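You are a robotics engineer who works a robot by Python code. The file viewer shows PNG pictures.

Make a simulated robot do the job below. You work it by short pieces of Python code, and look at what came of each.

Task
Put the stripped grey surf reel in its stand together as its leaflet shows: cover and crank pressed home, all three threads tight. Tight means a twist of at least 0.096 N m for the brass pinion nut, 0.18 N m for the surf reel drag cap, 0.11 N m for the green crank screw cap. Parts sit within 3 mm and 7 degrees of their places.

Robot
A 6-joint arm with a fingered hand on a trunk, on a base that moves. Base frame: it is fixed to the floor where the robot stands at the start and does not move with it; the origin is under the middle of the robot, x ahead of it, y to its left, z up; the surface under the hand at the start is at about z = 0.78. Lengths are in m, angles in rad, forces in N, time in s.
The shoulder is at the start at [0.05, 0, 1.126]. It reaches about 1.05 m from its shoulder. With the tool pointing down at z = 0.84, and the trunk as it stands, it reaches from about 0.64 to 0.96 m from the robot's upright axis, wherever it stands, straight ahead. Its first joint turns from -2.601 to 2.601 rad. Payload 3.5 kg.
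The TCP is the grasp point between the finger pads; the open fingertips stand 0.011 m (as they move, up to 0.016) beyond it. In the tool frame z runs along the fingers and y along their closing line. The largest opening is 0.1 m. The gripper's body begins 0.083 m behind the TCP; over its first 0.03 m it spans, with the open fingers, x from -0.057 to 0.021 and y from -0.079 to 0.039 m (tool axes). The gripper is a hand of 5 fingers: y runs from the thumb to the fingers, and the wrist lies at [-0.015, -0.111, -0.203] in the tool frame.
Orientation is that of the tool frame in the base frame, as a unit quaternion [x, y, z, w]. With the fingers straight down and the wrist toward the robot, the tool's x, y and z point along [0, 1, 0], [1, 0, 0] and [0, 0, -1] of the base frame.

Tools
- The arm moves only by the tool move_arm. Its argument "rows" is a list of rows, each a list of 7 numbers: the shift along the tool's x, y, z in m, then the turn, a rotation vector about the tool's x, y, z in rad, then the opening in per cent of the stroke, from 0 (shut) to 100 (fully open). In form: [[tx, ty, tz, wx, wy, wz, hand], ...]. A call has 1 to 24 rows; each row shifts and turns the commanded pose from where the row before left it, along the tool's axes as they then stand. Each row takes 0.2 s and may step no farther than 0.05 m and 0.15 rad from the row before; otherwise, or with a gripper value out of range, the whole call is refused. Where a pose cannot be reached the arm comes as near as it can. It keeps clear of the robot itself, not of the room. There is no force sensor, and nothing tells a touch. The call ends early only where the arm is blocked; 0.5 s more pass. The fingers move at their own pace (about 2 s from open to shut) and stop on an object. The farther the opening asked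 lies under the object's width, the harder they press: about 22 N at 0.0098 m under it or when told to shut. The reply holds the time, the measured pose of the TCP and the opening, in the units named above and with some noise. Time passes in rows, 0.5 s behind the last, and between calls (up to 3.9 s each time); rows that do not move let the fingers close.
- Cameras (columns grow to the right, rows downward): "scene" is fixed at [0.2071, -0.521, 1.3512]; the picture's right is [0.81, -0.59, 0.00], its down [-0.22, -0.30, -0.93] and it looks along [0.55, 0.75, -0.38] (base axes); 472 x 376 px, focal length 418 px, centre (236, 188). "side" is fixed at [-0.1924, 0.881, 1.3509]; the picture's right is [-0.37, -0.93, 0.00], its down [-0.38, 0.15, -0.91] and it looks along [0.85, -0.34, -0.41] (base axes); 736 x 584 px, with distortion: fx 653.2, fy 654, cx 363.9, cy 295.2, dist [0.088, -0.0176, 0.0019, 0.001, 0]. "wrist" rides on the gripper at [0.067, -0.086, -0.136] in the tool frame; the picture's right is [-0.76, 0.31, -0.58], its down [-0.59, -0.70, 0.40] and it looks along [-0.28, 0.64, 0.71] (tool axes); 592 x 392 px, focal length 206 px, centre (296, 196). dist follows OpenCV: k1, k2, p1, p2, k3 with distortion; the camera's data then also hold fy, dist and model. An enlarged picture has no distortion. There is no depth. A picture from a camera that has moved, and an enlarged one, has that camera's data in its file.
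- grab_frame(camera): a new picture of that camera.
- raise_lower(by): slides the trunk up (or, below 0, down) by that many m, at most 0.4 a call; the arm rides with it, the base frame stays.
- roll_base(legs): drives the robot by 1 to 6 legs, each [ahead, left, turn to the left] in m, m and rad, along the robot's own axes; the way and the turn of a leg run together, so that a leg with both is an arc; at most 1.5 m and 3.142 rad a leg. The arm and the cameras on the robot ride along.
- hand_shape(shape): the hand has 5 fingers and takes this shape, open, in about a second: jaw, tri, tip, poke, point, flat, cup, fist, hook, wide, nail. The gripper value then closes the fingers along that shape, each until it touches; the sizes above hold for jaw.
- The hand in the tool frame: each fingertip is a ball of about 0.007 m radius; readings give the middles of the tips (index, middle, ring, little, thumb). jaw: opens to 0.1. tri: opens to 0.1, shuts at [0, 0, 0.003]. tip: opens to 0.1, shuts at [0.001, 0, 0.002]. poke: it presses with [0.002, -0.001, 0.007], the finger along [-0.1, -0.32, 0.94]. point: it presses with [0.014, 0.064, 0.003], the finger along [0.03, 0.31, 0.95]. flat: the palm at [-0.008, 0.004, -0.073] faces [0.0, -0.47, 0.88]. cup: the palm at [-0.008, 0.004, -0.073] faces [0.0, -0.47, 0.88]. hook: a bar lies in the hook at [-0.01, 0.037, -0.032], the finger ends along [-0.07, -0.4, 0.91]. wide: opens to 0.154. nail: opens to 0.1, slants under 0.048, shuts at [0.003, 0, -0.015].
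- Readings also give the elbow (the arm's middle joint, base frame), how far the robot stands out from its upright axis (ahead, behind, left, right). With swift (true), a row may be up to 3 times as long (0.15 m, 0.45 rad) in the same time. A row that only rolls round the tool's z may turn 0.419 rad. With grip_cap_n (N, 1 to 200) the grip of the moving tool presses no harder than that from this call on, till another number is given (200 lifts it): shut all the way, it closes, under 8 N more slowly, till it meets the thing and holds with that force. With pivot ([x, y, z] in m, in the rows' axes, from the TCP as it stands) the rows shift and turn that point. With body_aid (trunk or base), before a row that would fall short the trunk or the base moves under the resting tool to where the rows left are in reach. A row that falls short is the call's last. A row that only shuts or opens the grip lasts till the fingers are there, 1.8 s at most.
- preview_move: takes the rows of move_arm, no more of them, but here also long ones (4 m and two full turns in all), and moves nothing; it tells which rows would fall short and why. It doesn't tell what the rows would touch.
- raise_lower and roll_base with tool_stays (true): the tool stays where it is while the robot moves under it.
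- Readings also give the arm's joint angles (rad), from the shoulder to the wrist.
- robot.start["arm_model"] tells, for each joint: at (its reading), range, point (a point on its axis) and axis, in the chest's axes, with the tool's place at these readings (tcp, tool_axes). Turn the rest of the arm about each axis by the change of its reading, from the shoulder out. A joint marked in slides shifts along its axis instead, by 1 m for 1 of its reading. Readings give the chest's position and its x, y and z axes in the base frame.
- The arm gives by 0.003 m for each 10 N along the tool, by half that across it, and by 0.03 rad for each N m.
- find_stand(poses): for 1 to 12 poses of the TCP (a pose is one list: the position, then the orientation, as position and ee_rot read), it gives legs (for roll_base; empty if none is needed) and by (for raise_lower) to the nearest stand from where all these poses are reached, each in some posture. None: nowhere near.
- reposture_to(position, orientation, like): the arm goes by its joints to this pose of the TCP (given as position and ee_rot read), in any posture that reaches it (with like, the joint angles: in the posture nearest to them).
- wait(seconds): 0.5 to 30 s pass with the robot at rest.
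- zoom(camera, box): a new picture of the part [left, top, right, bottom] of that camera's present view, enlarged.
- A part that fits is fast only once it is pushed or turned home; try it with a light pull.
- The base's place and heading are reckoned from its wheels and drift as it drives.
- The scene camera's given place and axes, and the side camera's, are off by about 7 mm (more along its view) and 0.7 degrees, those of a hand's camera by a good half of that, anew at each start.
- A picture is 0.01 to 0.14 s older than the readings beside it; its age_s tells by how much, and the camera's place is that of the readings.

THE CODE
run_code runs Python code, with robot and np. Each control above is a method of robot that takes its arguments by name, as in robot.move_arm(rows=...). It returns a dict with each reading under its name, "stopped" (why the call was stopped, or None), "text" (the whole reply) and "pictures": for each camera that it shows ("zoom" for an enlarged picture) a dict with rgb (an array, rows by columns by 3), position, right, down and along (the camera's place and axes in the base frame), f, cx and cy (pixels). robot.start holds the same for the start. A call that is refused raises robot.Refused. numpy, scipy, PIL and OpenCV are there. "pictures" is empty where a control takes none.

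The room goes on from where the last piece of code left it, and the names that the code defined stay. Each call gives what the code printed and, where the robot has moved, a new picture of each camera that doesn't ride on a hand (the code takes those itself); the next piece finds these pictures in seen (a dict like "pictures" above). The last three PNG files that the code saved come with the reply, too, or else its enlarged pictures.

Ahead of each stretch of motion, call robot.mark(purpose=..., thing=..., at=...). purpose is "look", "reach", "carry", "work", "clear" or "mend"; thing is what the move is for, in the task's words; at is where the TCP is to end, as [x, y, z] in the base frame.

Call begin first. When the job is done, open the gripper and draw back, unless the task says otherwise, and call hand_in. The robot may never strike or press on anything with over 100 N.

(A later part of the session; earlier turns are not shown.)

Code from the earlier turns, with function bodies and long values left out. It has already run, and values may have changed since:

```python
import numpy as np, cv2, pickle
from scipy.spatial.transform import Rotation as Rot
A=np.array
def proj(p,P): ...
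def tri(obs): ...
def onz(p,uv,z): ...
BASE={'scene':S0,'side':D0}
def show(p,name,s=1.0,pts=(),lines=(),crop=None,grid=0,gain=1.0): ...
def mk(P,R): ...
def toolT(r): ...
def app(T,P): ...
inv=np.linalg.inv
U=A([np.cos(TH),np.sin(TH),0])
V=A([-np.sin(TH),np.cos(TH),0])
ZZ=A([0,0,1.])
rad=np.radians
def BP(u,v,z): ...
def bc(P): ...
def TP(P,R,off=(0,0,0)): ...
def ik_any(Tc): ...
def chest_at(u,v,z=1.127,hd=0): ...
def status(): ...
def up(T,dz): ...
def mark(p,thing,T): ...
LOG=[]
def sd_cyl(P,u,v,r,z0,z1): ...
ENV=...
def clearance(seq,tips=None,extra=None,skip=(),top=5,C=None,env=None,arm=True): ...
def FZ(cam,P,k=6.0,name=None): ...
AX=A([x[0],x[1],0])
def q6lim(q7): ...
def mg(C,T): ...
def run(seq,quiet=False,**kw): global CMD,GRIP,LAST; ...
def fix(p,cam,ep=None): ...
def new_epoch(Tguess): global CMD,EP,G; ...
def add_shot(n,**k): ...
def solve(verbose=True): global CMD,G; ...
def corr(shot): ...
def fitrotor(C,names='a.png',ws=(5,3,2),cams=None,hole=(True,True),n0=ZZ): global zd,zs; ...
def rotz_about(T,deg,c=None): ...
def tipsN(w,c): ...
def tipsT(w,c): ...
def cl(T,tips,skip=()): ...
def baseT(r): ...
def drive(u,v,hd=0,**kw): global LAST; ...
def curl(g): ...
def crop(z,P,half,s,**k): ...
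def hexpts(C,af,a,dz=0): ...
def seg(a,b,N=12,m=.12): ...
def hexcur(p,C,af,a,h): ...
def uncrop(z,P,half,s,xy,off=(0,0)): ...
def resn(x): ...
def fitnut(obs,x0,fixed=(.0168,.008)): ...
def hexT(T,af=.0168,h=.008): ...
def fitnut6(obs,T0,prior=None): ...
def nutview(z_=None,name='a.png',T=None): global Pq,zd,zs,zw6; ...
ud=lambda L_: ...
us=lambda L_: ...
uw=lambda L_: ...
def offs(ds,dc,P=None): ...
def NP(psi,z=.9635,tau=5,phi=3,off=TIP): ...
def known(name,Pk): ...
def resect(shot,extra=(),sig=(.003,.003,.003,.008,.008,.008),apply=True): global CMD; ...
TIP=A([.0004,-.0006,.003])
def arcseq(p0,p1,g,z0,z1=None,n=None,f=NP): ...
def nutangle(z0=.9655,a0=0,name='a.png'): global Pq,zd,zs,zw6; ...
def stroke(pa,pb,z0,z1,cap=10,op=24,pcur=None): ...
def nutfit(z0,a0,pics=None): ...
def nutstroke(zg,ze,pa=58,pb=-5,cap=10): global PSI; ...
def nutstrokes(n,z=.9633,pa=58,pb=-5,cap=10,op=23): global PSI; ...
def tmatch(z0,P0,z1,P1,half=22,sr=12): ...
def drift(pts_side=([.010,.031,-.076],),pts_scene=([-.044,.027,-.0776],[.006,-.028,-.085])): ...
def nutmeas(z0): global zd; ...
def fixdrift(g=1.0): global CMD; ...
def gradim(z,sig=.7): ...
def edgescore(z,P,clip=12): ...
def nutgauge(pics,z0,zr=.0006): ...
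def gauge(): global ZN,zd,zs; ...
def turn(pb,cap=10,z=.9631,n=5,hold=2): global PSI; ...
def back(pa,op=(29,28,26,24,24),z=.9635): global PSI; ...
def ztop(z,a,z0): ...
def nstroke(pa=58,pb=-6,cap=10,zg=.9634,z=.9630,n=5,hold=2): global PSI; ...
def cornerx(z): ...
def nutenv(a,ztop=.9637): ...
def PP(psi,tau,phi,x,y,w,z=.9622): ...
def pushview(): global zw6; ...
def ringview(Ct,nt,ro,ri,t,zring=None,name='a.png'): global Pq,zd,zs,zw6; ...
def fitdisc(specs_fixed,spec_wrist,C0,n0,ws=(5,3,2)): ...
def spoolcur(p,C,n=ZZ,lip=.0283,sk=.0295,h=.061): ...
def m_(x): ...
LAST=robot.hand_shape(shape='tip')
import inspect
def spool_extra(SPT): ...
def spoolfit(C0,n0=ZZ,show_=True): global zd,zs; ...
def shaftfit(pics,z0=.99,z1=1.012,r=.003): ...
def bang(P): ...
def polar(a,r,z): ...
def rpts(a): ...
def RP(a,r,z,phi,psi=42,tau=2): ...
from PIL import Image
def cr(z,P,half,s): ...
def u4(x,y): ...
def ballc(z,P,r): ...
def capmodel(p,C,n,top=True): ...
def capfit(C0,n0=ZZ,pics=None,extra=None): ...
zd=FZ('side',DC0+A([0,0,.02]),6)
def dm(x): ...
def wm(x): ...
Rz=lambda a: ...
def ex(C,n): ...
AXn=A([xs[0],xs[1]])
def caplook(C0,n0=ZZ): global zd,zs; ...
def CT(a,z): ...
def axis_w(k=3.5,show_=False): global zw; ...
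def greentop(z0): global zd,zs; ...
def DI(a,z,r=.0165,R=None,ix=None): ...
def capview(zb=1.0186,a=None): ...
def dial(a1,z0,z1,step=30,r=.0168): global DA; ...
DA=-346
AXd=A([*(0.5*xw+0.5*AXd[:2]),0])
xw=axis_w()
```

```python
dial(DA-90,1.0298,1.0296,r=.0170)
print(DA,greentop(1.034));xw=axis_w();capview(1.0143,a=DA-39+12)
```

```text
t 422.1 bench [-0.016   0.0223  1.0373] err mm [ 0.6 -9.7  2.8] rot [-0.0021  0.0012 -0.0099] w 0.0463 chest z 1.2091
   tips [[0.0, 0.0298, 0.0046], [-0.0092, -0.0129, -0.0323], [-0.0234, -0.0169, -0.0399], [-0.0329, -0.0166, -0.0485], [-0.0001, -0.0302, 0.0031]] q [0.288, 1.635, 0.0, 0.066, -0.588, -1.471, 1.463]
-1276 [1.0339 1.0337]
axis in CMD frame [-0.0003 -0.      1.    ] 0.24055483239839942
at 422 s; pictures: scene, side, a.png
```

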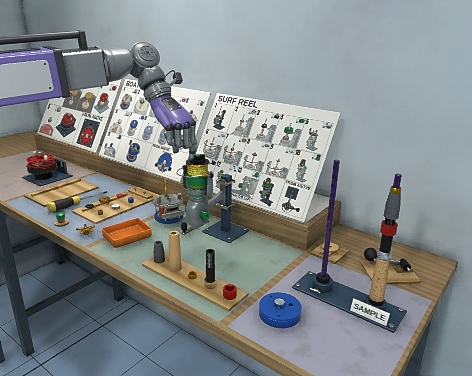

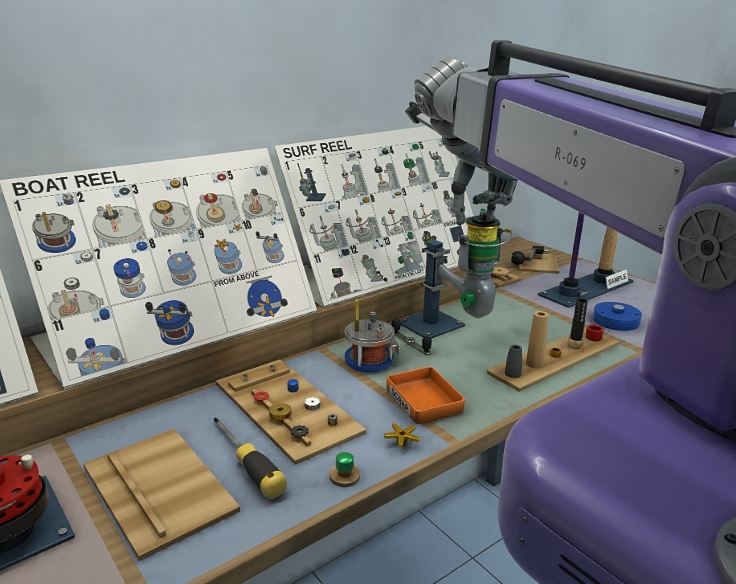

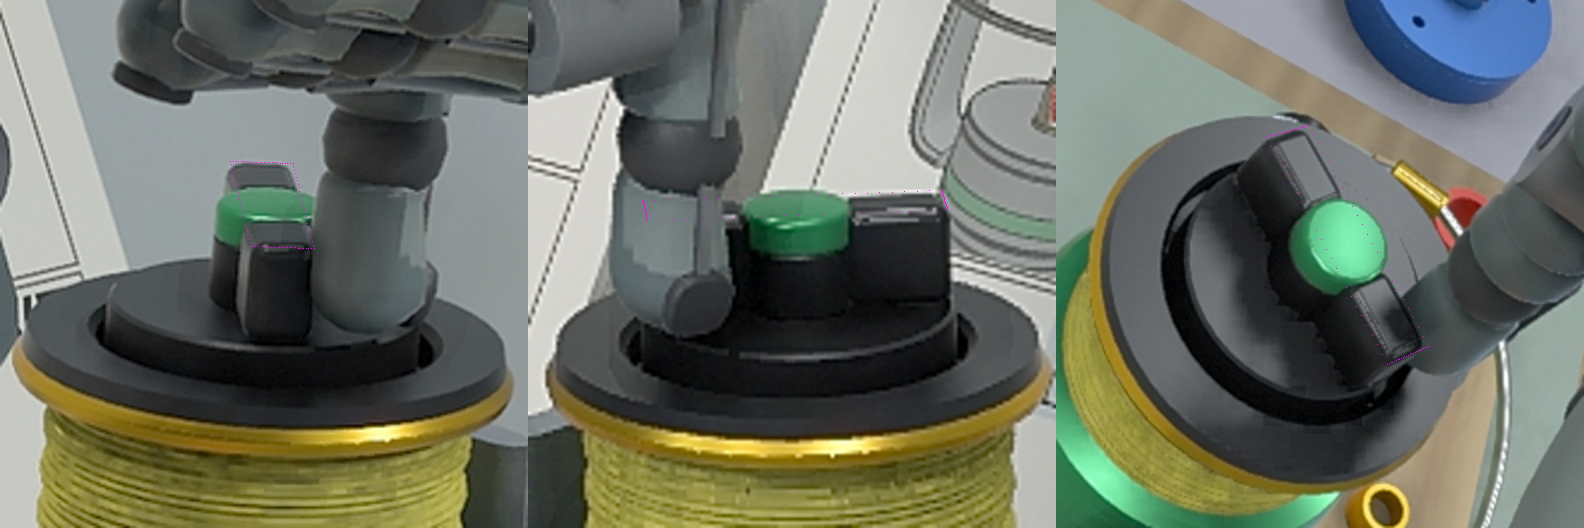

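```python
dial(DA-80,1.0295,1.0294,r=.0168,step=27)
print(DA,greentop(1.034));xw=axis_w();capview(1.0141,a=DA-39+12)
```

```text
t 423.3 bench [-0.0055  0.0318  1.0359] err mm [ -6.  -14.1   1.6] rot [ 0.0006  0.004  -0.0318] w 0.0561 chest z 1.208
   tips [[-0.0025, 0.0337, 0.0043], [-0.0092, -0.0129, -0.0323], [-0.0234, -0.0169, -0.0399], [-0.0329, -0.0166, -0.0485], [-0.0001, -0.0302, 0.0031]] q [0.26, 1.632, 0.0, 0.08, -0.595, -1.504, 1.501]
-1356 [   nan 1.0336]
axis in CMD frame [-0.0007 -0.0004  1.    ] 0.14112524502908694
at 424 s; pictures: scene, side, a.png
```

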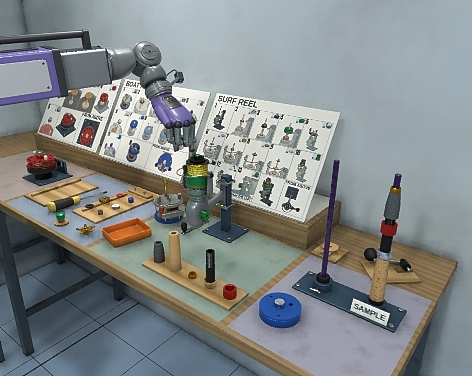

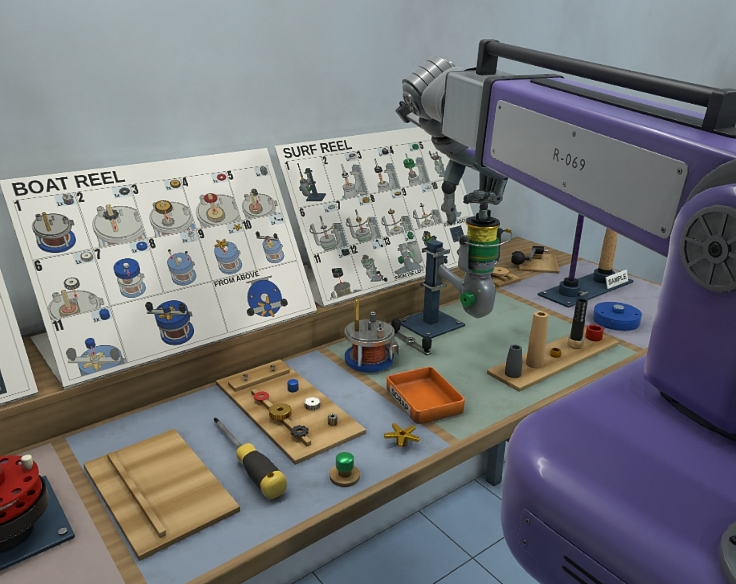

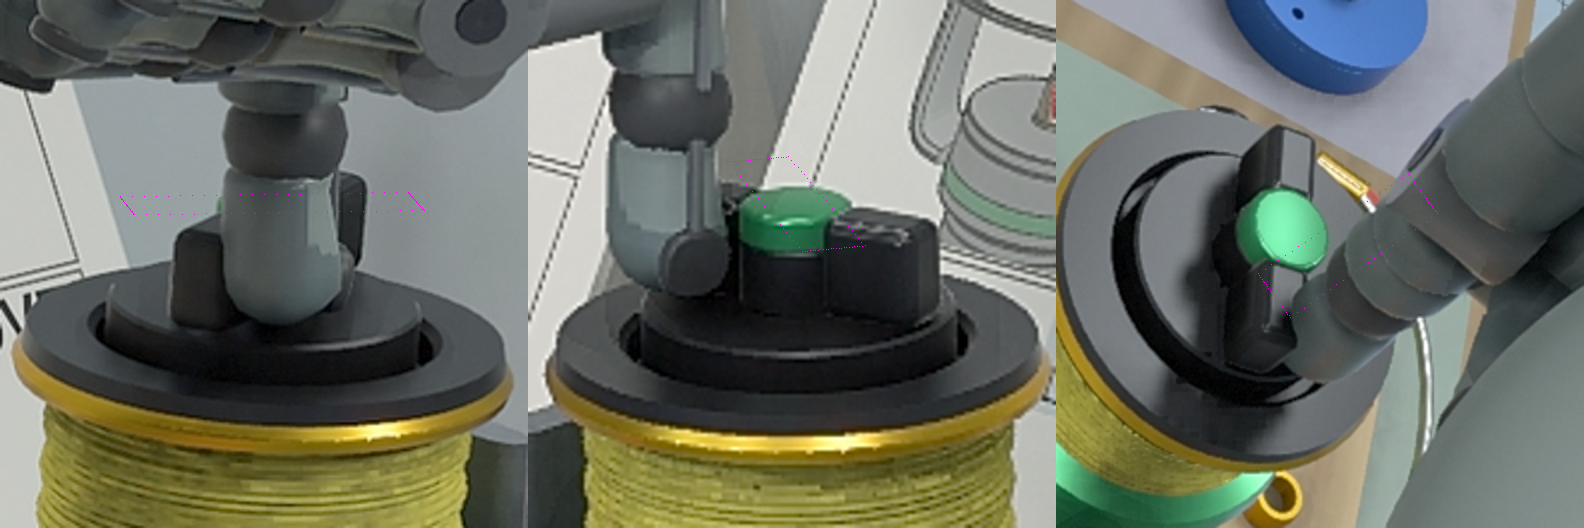

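```python
for Tc,g,r in LOG[-4:]:
    print({k:r[k] for k in r if k in('chest position','chest axes','robot x, y, heading','joint angles')} or list(r.keys()))
zw=FZ('wrist',A([*AXn,1.03]),5)
show(zw,'c.png',2,gain=1.3)
Ti=toolT(LAST);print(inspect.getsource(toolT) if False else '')
```

```text
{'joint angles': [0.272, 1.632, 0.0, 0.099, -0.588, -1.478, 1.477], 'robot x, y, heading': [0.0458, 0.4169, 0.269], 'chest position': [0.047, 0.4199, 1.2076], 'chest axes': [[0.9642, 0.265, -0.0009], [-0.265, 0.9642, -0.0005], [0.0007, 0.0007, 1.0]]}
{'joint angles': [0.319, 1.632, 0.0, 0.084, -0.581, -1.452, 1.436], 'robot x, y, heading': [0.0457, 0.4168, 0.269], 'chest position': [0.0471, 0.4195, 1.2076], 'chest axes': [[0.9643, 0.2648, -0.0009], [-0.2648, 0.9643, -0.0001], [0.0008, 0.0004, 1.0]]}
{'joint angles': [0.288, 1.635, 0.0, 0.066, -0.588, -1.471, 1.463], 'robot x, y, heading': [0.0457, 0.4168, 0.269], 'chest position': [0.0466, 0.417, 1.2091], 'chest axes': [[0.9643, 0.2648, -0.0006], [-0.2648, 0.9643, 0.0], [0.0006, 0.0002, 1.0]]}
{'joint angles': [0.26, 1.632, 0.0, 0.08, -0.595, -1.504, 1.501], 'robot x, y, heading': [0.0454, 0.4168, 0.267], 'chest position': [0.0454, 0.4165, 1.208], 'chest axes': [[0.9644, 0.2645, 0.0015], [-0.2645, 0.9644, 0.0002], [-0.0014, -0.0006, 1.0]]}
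at 424 s; pictures: c.png
```

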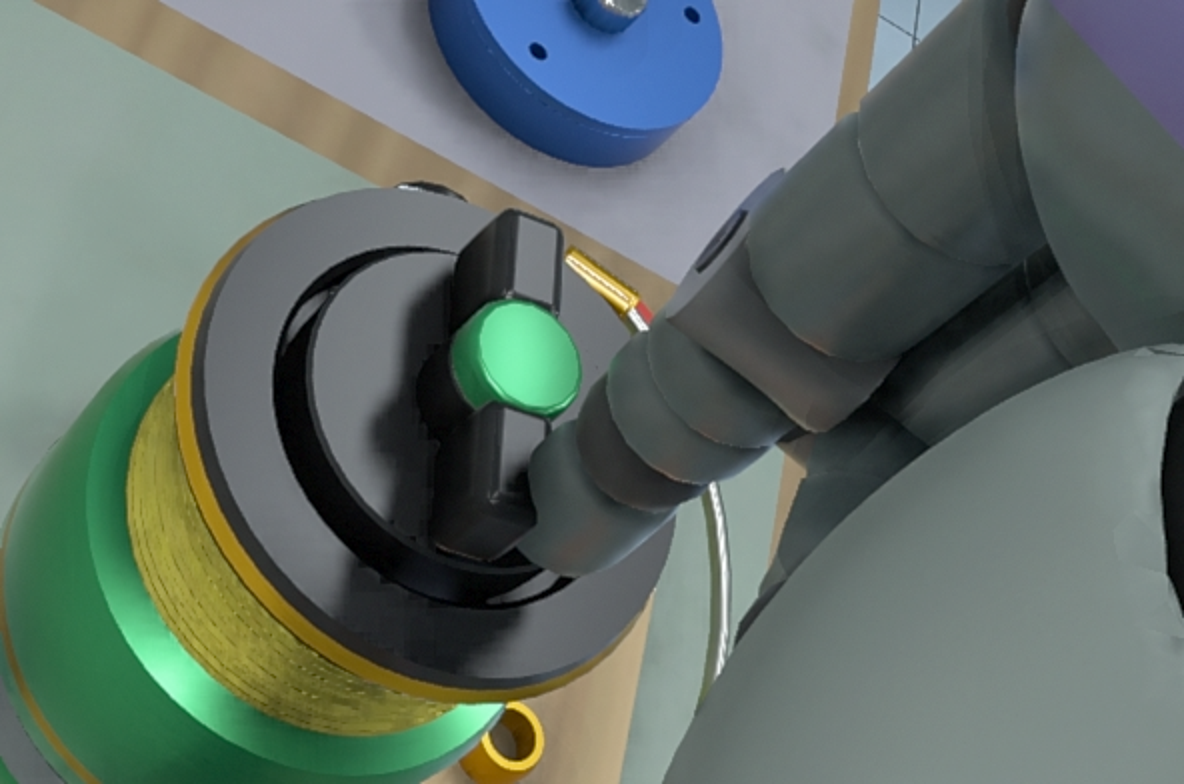

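```python
Tl=up(DI(-1280,1.0294,.019),.045)
mark('clear','surf reel drag cap',Tl)
seq=[(DI(-1325,1.0294,.0168),45),(DI(-1296,1.0298,.0172),45),(DI(-1282,1.036,.0185),45),(DI(-1280,1.052,.019),45),(Tl,45)]
run(seq,quiet=True);status()
print(greentop(1.034));xw=axis_w();capview(1.0141,a=110)
Cs,ns=spoolfit(A([*AX[:2],1.0182]),show_=False)
show(zd,'b.png',1.3,pts=[proj(zd,p) for p in rpts(180)],gain=1.3)
```

```text
t 425.8 bench [-0.0166  0.0242  1.081 ] err mm [ 1.5 -9.3  1.7] rot [ 0.002   0.0016 -0.0117] w 0.0437 chest z 1.2077
   tips [[0.0009, 0.0293, 0.0046], [-0.0092, -0.0129, -0.0323], [-0.0234, -0.0169, -0.0399], [-0.0329, -0.0166, -0.0485], [-0.0001, -0.0302, 0.0031]] q [0.284, 1.714, 0.0, 0.07, -0.583, -1.541, 1.421]
[1.0338 1.0337]
axis in CMD frame [-0.0012 -0.0003  1.    ] 0.34463673790543387
top [-0.0006 -0.0003  1.0181] tilt u,v deg [-0.43 -0.15] hole entry [-0.0004 -0.0002  0.9811] dims [0.03   0.0616 0.0273 0.0245] 0.05932432049376459
at 426 s; pictures: scene, side, a.png, b.png
```

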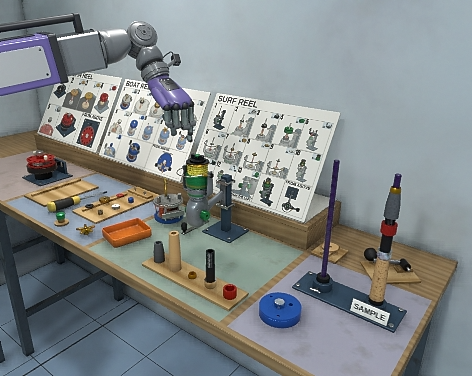

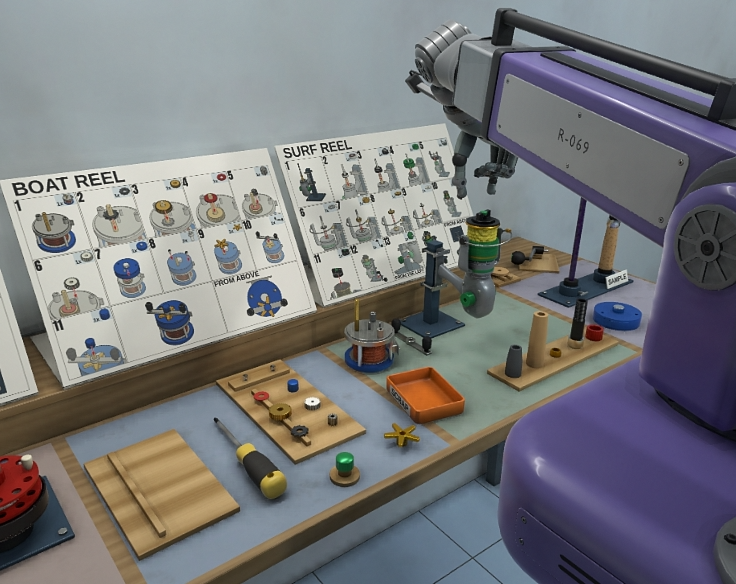

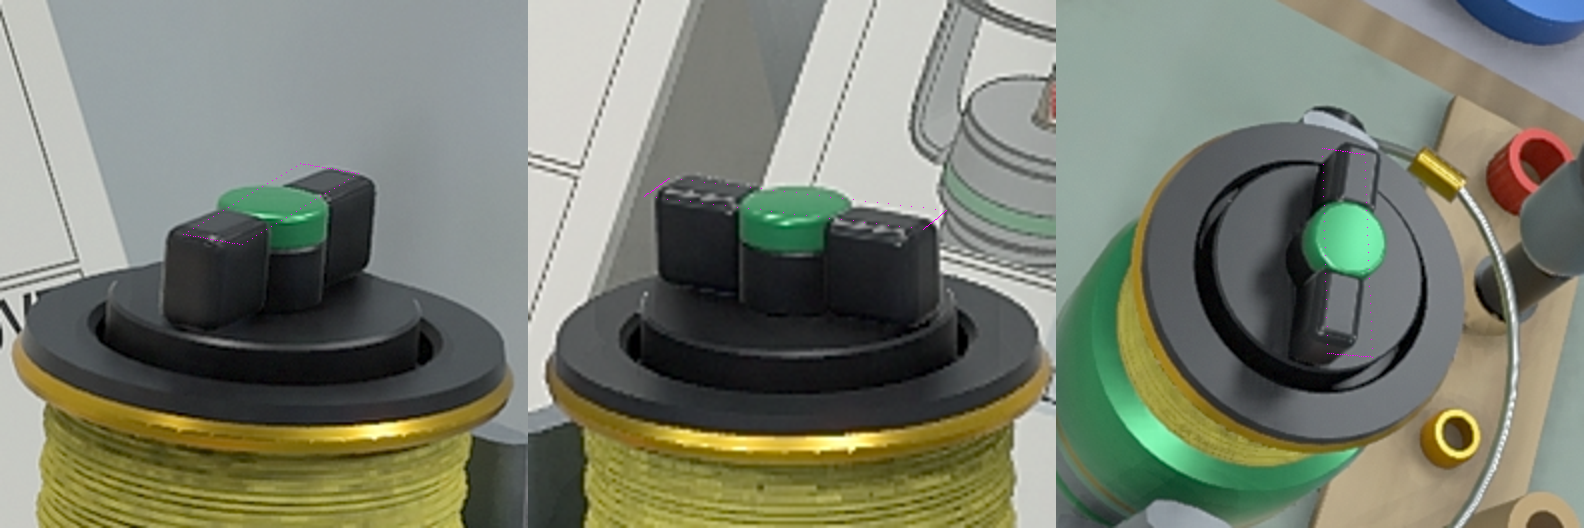

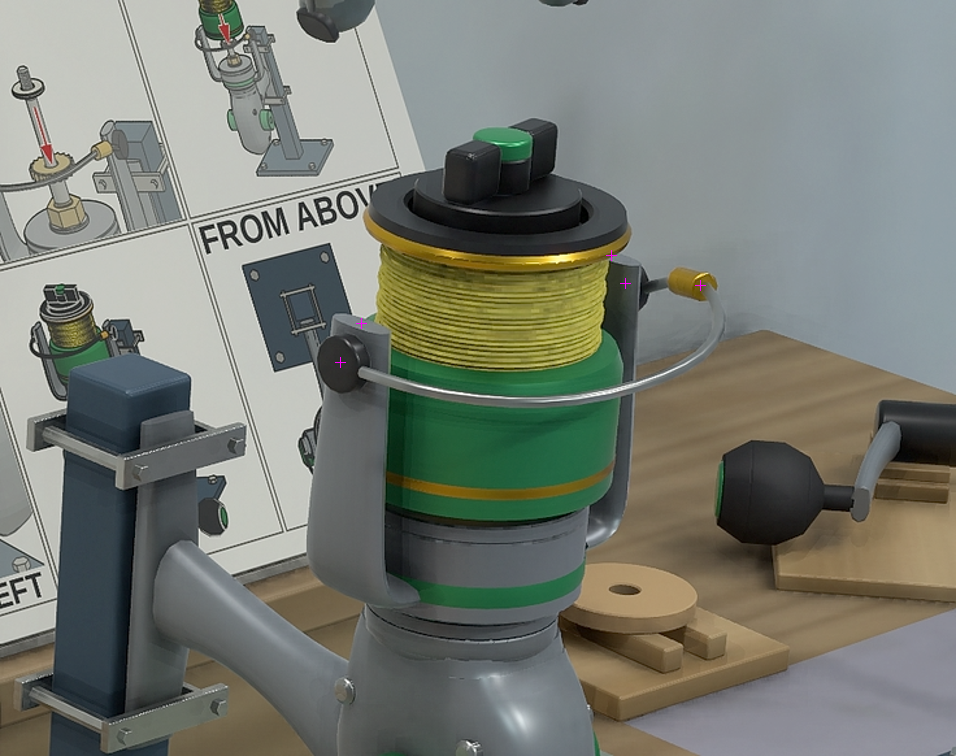

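```python
ENV['dcap']=lambda P: sd_cyl(P,0,0,.018,1.014,1.034)
Pk=BP(.212,-.425,.802)
zk_d=FZ('side',Pk,6);zk_s=FZ('scene',Pk,6)
show(zk_d,'a.png',1.7,gain=1.5);show(zk_s,'b.png',2.6,gain=1.5)
zh=FZ('scene',BP(0,-.03,.883),6);show(zh,'c.png',2.4,gain=1.3)
```

```text
at 426 s; pictures: a.png, b.png, c.png
```

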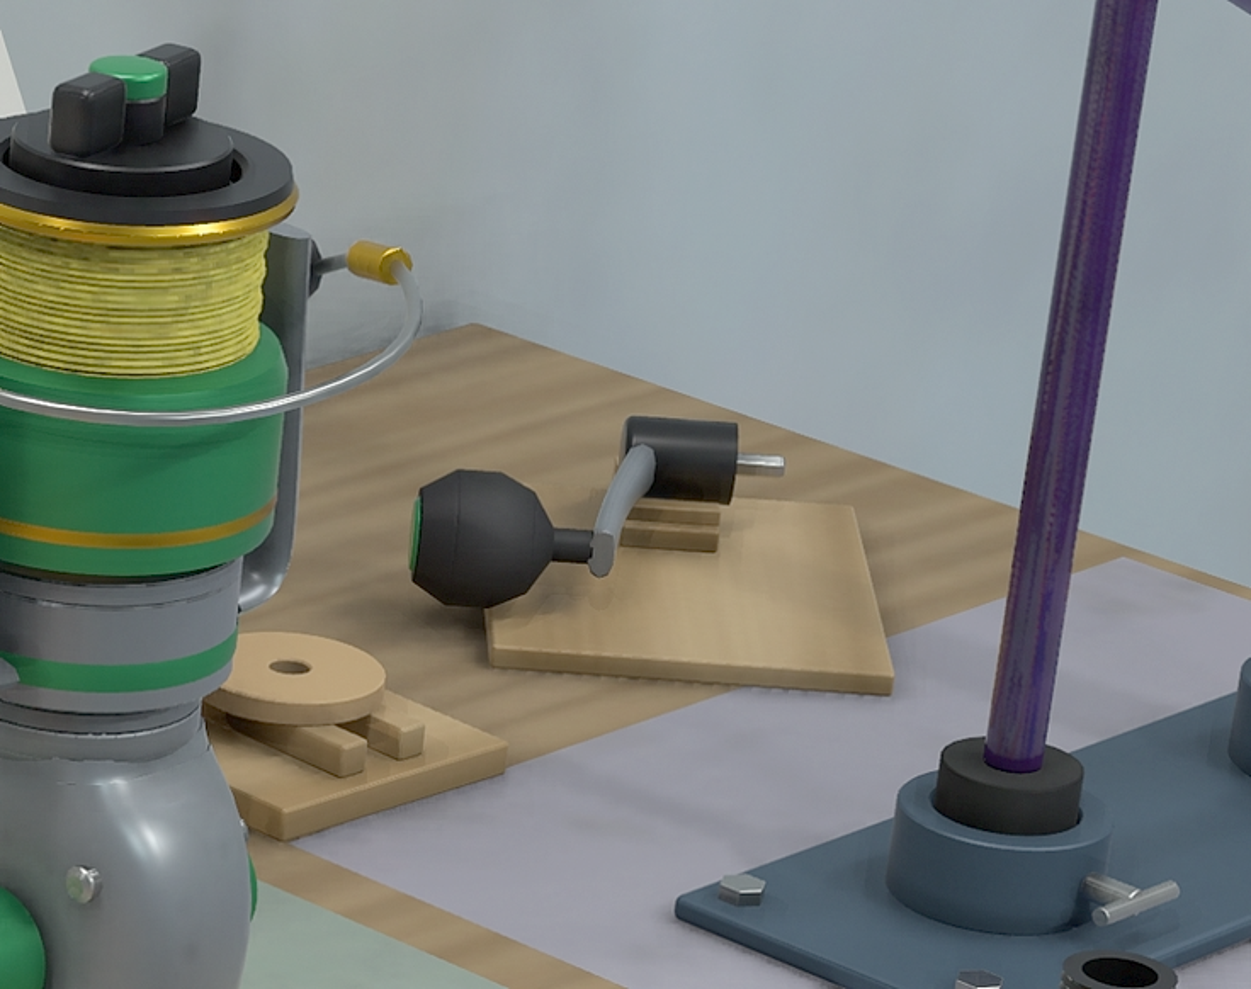

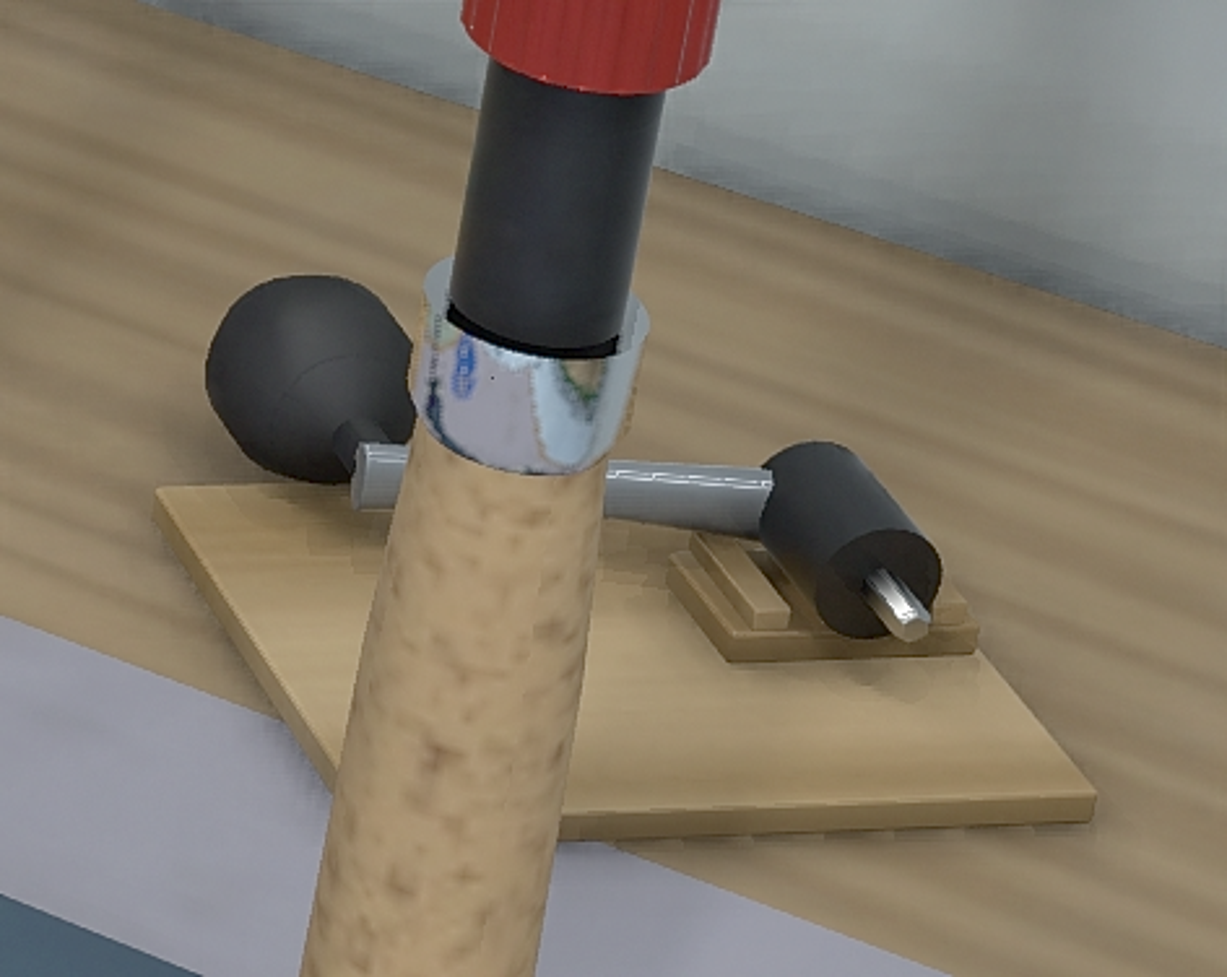

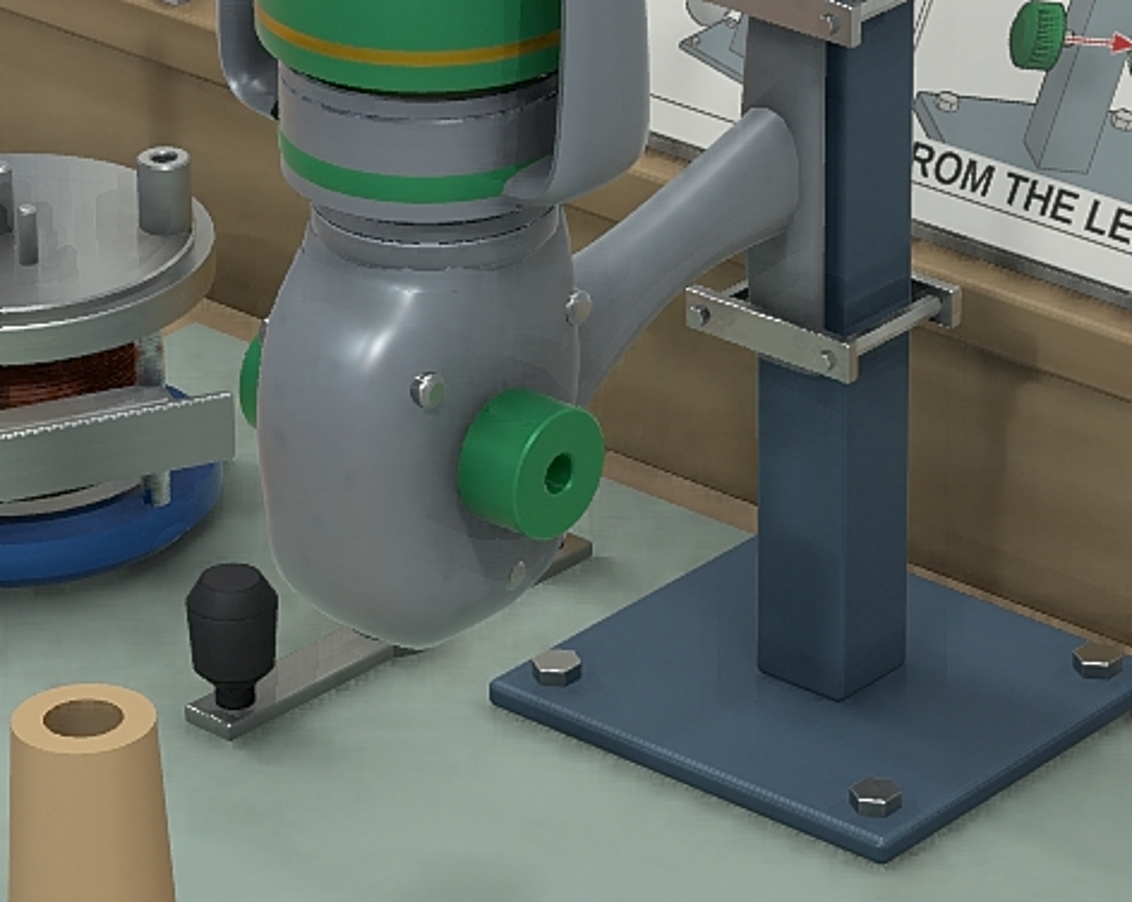

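```python
def T2(a,b):
    P,e=tri([(zk_d,(a[0]/1.7,a[1]/1.7)),(zk_s,(b[0]/2.6,b[1]/2.6))]);return P,np.round(e[0]*1000,2)
pts={'pintip':((784,465),(911,626)),'hubface':((737,463),(878,583)),'knob':((481,538),(311,379)),'bladeend':((602,553),(358,478)),
     'boardFL_top':((893,676),(345,797)),'boardFR_top':((855,507),(1095,793)),'boardBL_top':((492,650),(156,489)),'blockFL_top':((720,532),(728,636))}
KP={}
for k,(a,b) in pts.items():
    KP[k],e=T2(a,b);print(k,bc(KP[k]).round(4),e)
print('pin',np.linalg.norm(KP['pintip']-KP['hubface']))
sd=seen['side'] if 'side' in seen else None
full=robot.grab_frame(camera='side')['pictures']['side'];print(full.keys())
print(bc(BASE['scene']['position']) if 'scene' in BASE else BASE.keys())
z0=robot.start['pictures']['side'];Image.fromarray(z0['rgb']).resize((1472,1168),Image.BICUBIC).save('a.png')
z0=robot.start['pictures']['scene'];Image.fromarray(z0['rgb']).resize((1180,940),Image.BICUBIC).save('b.png')
print(robot.start['text'][:1500])
```

```text
pintip [ 0.2042 -0.473   0.801 ] 0.14
hubface [ 0.2123 -0.4655  0.801 ] 0.16
knob [ 0.2148 -0.3761  0.8011] 0.03
bladeend [ 0.1926 -0.3924  0.8003] 0.17
boardFL_top [ 0.1277 -0.4167  0.7861] 0.9
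boardFR_top [ 0.2038 -0.5026  0.7842] 0.12
boardBL_top [ 0.1959 -0.3604  0.7832] 0.33
blockFL_top [ 0.2018 -0.4483  0.7901] 0.2
pin 0.011017116563929385
dict_keys(['position', 'right', 'down', 'along', 'f', 'cx', 'cy', 'fy', 'dist', 'model', 'age_s', 'rgb'])
[-0.7079 -0.6577  1.3512]
clock: 0.0
position: [0.77, -0.0648, 1.213]
ee_rot: [0.707, 0.708, 0.0, 0.0]
grip_width: 0.0997
shape: jaw
fingertips: [[0.0055, 0.0552, -0.0015], [-0.0109, 0.0568, 0.0041], [-0.0278, 0.0571, -0.0003], [-0.0434, 0.0522, -0.0205], [-0.0002, -0.0572, 0.0033]]
joint angles: [0.131, 2.012, 0.0, 0.199, 0.08, -1.372, -0.12]
elbow: [0.5675, -0.0692, 1.373]
trunk travel left (down, up): [-0.621, 0.089]
robot x, y, heading: [0.0001, -0.0003, -0.002]
stands out: [0.841, 0.31, 0.316, 0.31]
chest position: [0.0017, 0.0003, 1.1269]
chest axes: [[1.0, 0.0, -0.0009], [0.0, 1.0, -0.0005], [0.0009, 0.0005, 1.0]]
at 426 s; pictures: a.png, b.png
```

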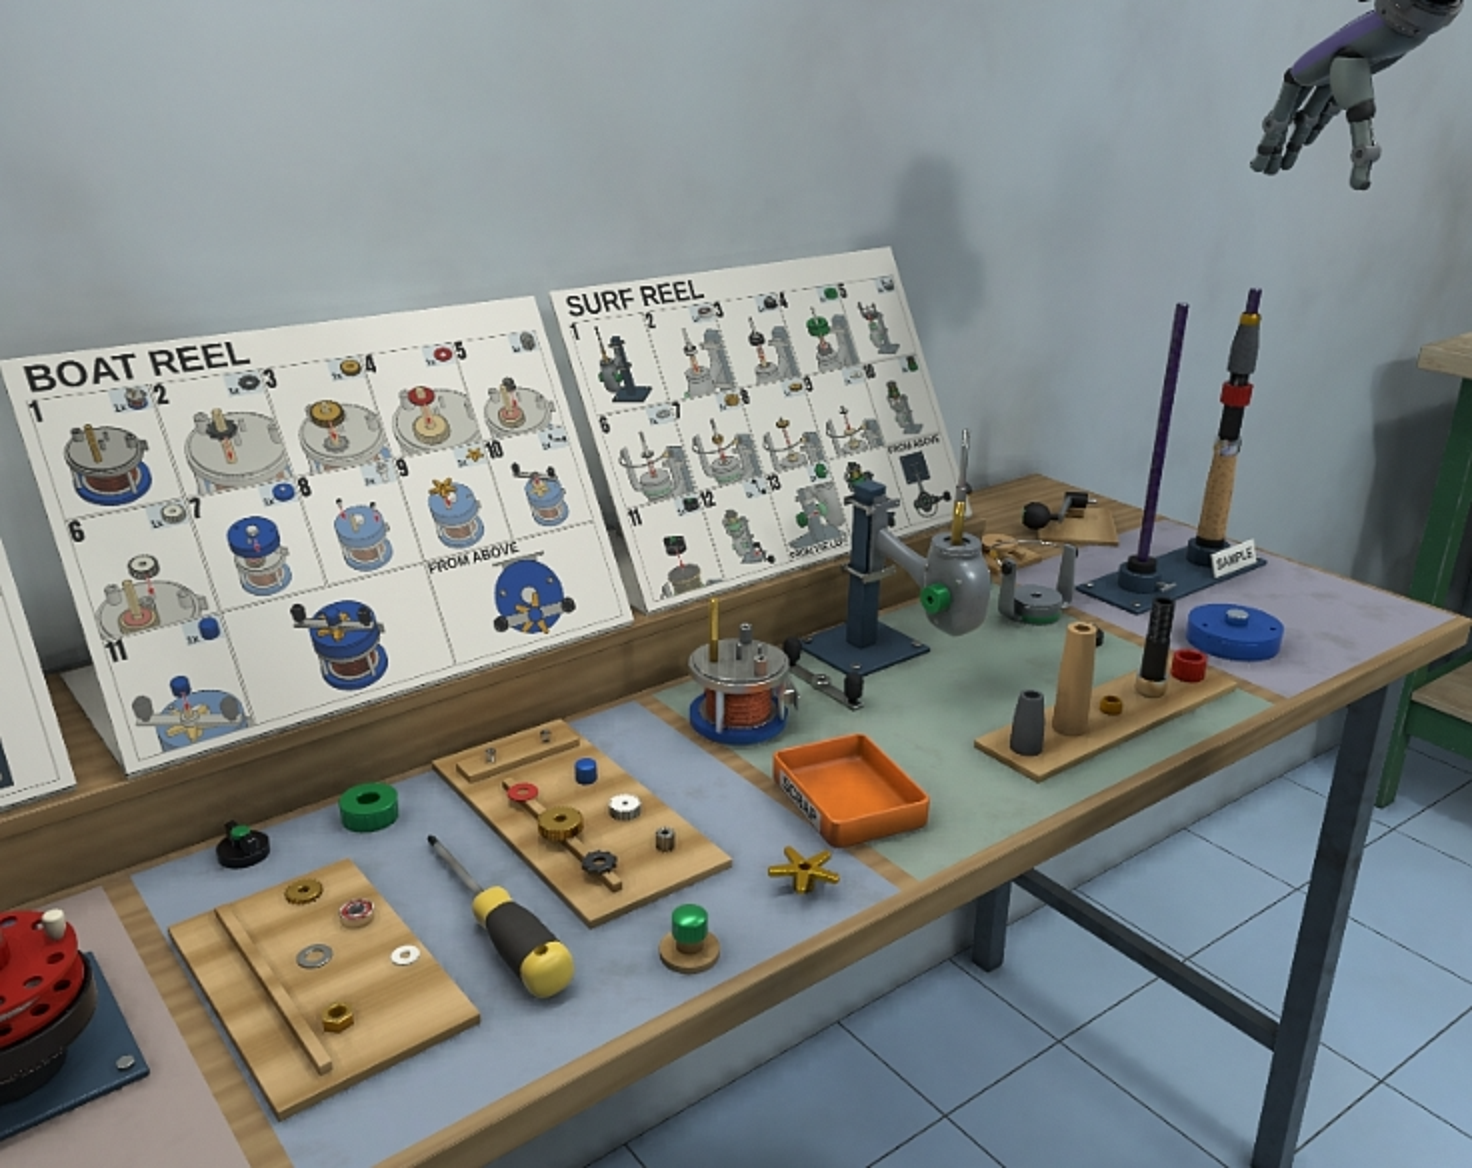

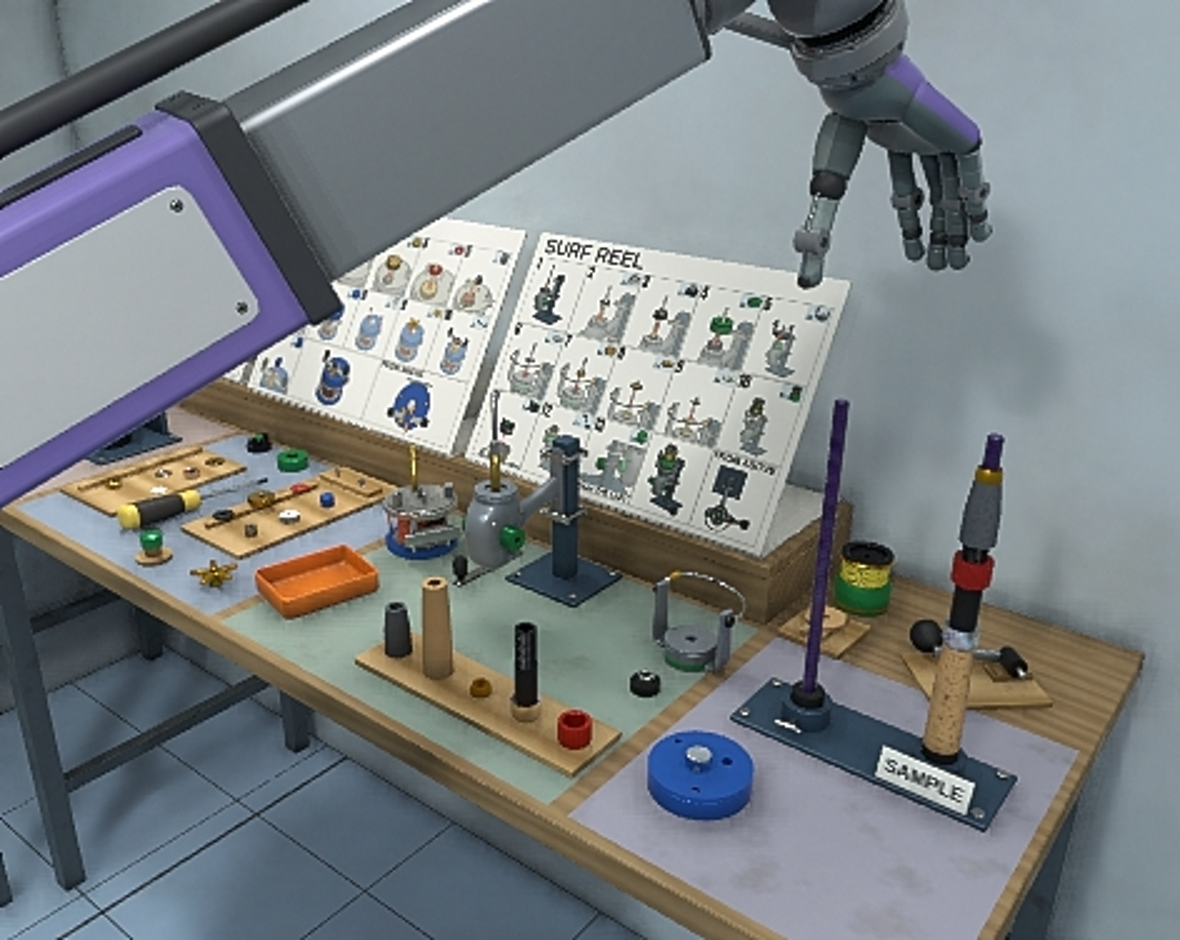

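```python
z0=fix(robot.start['pictures']['side'],'side')
for nm,xy,z in (('green leg foot',(1385,808),0),('bench leg FR foot',(1275,1168),0),('bench leg BR foot',(988,970),0),('bench corner FR',(1472,618),.78),('bench corner BR',(1040,475),.78),('green top corner',(1420,348),.9),('green top corner',(1420,348),.8)):
    try: print(nm,z,bc(onz(z0,(xy[0]/2,xy[1]/2),z)).round(3))
    except Exception as e: print(nm,e)
w=robot.grab_frame(camera='wrist')['pictures']['wrist'];Image.fromarray(w['rgb']).resize((1184,784),Image.BICUBIC).save('a.png')
print(LAST['stands out'])
print([ (r['stands out'],r['joint angles'][:4]) for T,g,r in LOG if r['stands out'][0]<.6][:5])
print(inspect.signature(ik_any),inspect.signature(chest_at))
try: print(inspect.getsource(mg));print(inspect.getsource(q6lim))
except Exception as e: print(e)
print(robot.start['arm_model'])
```

```text
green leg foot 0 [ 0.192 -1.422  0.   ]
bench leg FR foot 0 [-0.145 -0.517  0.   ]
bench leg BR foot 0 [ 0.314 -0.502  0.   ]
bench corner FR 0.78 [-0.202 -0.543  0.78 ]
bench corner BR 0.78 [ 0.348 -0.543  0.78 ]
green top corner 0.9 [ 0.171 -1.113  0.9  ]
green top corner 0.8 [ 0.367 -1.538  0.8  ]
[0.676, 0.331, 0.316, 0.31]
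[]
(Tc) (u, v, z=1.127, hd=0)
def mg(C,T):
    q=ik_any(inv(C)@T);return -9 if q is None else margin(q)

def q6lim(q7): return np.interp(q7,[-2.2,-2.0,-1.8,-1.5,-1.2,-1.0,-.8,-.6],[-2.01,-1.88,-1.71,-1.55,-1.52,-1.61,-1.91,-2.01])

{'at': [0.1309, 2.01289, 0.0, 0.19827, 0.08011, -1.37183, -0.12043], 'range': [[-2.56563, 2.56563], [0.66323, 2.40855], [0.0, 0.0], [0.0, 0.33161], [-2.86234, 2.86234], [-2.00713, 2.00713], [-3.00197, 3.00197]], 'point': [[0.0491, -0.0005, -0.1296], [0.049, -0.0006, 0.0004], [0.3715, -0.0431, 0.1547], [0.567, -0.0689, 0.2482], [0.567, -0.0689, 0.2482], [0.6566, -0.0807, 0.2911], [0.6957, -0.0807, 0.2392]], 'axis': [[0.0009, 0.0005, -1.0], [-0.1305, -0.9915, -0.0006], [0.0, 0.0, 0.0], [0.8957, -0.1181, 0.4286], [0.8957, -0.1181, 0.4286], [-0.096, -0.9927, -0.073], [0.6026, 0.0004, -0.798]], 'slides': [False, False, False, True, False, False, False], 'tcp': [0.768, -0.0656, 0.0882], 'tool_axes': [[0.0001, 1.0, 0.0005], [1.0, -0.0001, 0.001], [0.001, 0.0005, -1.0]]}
at 426 s; pictures: a.png
```

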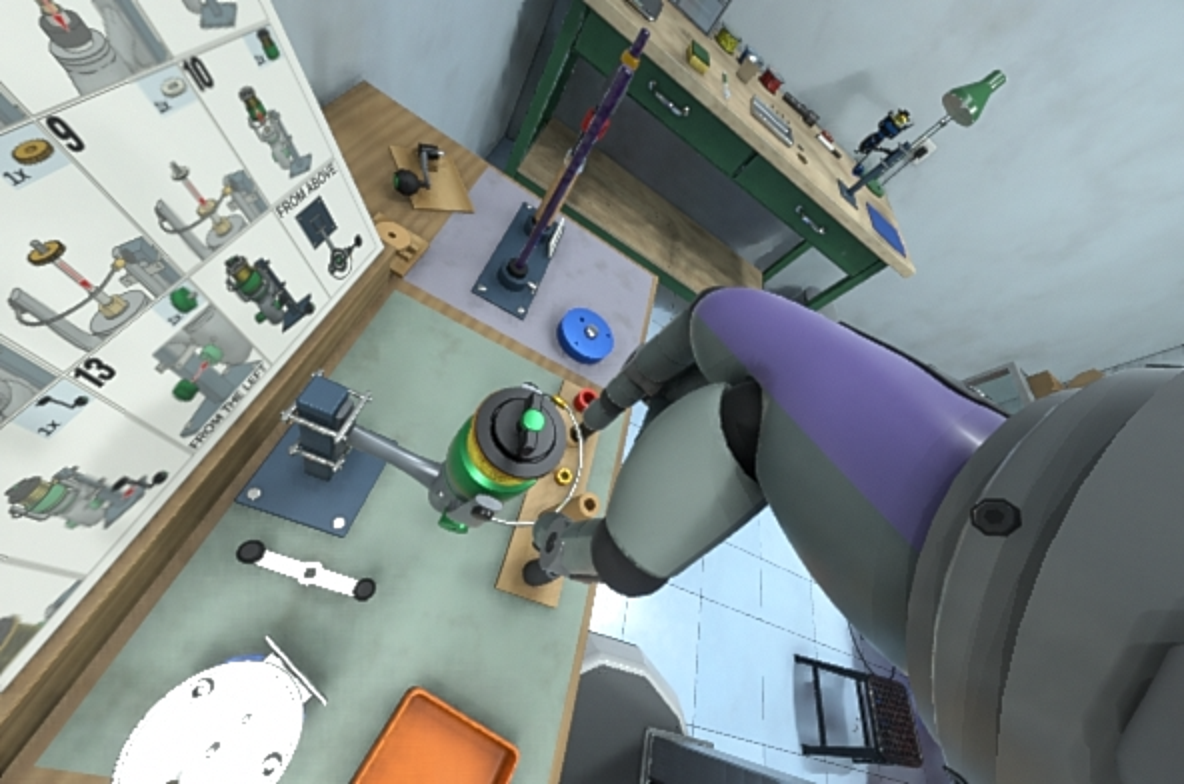

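```python
F0=KP['hubface'].copy();F0[2]=.801
pK=KP['pintip']-KP['hubface'];pK[2]=0;pK/=np.linalg.norm(pK);print(np.degrees(np.arctan2(pK@V,pK@U))%360)
aK=np.cross(pK,ZZ);print(np.degrees(np.arctan2(aK@V,aK@U)))
def KF(F,p,a): return mk(np.c_[a,p,np.cross(a,p)],F) if False else np.block([[np.c_[a,p,np.cross(a,p)],F[:,None]],[np.zeros((1,3)),np.ones((1,1))]])
K0=KF(F0,pK,aK)   # crank frame: x=arm, y=pin, z=up on the cradle
print(app(inv(K0),KP['knob']),app(inv(K0),KP['bladeend']))
def RV(ax,d): return Rot.from_rotvec(A(ax,float)/np.linalg.norm(ax)*rad(d)).as_matrix()
def G1(gam,th=0,pp=-.009,side=1,off=None):
    """tool pose in the crank frame; side=1: thumb on the side away from the arm"""
    y=A([side,0,0.]);z=A([0,0,-1.]);R=np.c_[np.cross(y,z),y,z]
    R=RV([0,1,0],-th)@RV([1,0,0],gam)@R
    return TP(A([0,pp,0.]),R,TIP if off is None else off)
g=G1(20,10);print('from',-g[:3,2])
HR=BP(-.004,-.0316,.883)
def KT(roll,gap=0):  # roll 0: arm to the back, 90: arm down
    a=np.cos(rad(roll))*U-np.sin(rad(roll))*ZZ;return KF(HR-gap*V,V,a)
Cc_=chest_at(-.5,-.7,1.2088,hd=40)
for gam in (0,10,20):
  for roll in (30,45,55,65,75,90):
    T=KT(roll,.003)@G1(gam)
    print(gam,roll,round(mg(Cc_,T),2),clearance([(T,20)],tips=tipsT(.018,curl(20)),C=Cc_,skip=('hubs',),top=5))
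```

```text
222.29238951393324
132.29238951393324
[ 0.0645 -0.062   0.0001] [ 0.0674 -0.0346 -0.0007]
from [-0.1632 -0.342   0.9254]
0 30 0.19 [('thumb', 'rotor', -16.1, 0), ('palm', 'rotor', -10.4, 0), ('thumb', 'spool', -5.5, 0), ('wrist', 'spool', -5.3, 0), ('palm', 'spool', -5.2, 0)]
0 45 0.0 [('thumb', 'rotor', -13.6, 0), ('thumb', 'spool', 0.2, 0), ('thumb', 'shaft', 3.1, 0), ('palm', 'post', 5.8, 0), ('wrist', 'spool', 9.2, 0)]
0 55 -0.13 [('thumb', 'rotor', -5.8, 0), ('palm', 'post', 3.4, 0), ('thumb', 'shaft', 5.9, 0), ('thumb', 'spool', 6.1, 0), ('index', 'body', 10.3, 0)]
0 65 -0.27 [('palm', 'post', 0.6, 0), ('thumb', 'rotor', 2.9, 0), ('thumb', 'post', 7.3, 0), ('thumb', 'shaft', 9.7, 0), ('thumb', 'body', 9.9, 0)]
0 75 -0.4 [('palm', 'post', -0.0, 0), ('thumb', 'post', 1.1, 0), ('index', 'post', 5.3, 0), ('index', 'body', 9.7, 0), ('thumb', 'body', 9.7, 0)]
0 90 -0.58 [('wrist', 'leaf', -12.7, 0), ('arm', 'leaf', -10.7, 0), ('wrist', 'post', -3.2, 0), ('palm', 'post', -0.4, 0), ('thumb', 'post', 9.0, 0)]
10 30 0.34 [('thumb', 'rotor', -5.1, 0), ('palm', 'rotor', 0.3, 0), ('thumb', 'spool', 7.7, 0), ('wrist', 'rotor', 10.7, 0), ('index', 'body', 11.1, 0)]
10 45 0.14 [('thumb', 'rotor', -4.8, 0), ('thumb', 'spool', 9.9, 0), ('index', 'body', 10.6, 0), ('thumb', 'shaft', 12.2, 0), ('thumb', 'body', 12.6, 0)]
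10 55 0.01 [('thumb', 'rotor', -1.1, 0), ('index', 'body', 10.3, 0), ('thumb', 'body', 11.9, 0), ('thumb', 'spool', 13.4, 0), ('thumb', 'shaft', 13.6, 0)]
10 65 -0.13 [('thumb', 'rotor', 5.3, 0), ('index', 'body', 10.1, 0), ('thumb', 'body', 11.2, 0), ('thumb', 'shaft', 14.8, 0), ('palm', 'post', 17.7, 0)]
10 75 -0.26 [('index', 'body', 10.1, 0), ('thumb', 'body', 10.7, 0), ('thumb', 'rotor', 12.1, 0), ('thumb', 'post', 16.9, 0), ('thumb', 'shaft', 17.1, 0)]
10 90 -0.44 [('wrist', 'leaf', -7.6, 0), ('arm', 'leaf', -5.6, 0), ('arm', 'purple', 10.2, 0), ('thumb', 'body', 10.2, 0), ('index', 'body', 10.3, 0)]
20 30 0.48 [('thumb', 'rotor', 5.2, 0), ('index', 'body', 11.1, 0), ('thumb', 'body', 13.5, 0), ('palm', 'rotor', 13.8, 0), ('thumb', 'spool', 19.0, 0)]
20 45 0.29 [('thumb', 'rotor', 4.1, 0), ('index', 'body', 10.7, 0), ('thumb', 'body', 12.6, 0), ('thumb', 'spool', 19.0, 0), ('thumb', 'shaft', 19.0, 0)]
20 55 0.15 [('thumb', 'rotor', 5.5, 0), ('index', 'body', 10.4, 0), ('thumb', 'body', 12.0, 0), ('thumb', 'shaft', 18.5, 0), ('thumb', 'spool', 21.2, 0)]
20 65 0.02 [('thumb', 'rotor', 9.0, 0), ('index', 'body', 10.1, 0), ('thumb', 'body', 11.3, 0), ('thumb', 'shaft', 19.0, 0), ('thumb', 'spool', 25.7, 0)]
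20 75 -0.11 [('index', 'body', 10.1, 0), ('thumb', 'body', 10.8, 0), ('arm', 'purple', 13.9, 0), ('thumb', 'rotor', 14.1, 0), ('thumb', 'shaft', 20.4, 0)]
20 90 -0.29 [('arm', 'purple', -2.2, 0), ('wrist', 'leaf', 2.8, 0), ('arm', 'leaf', 4.8, 0), ('thumb', 'body', 10.3, 0), ('index', 'body', 10.3, 0)]
at 426 s; pictures: none, as the robot has not moved
```

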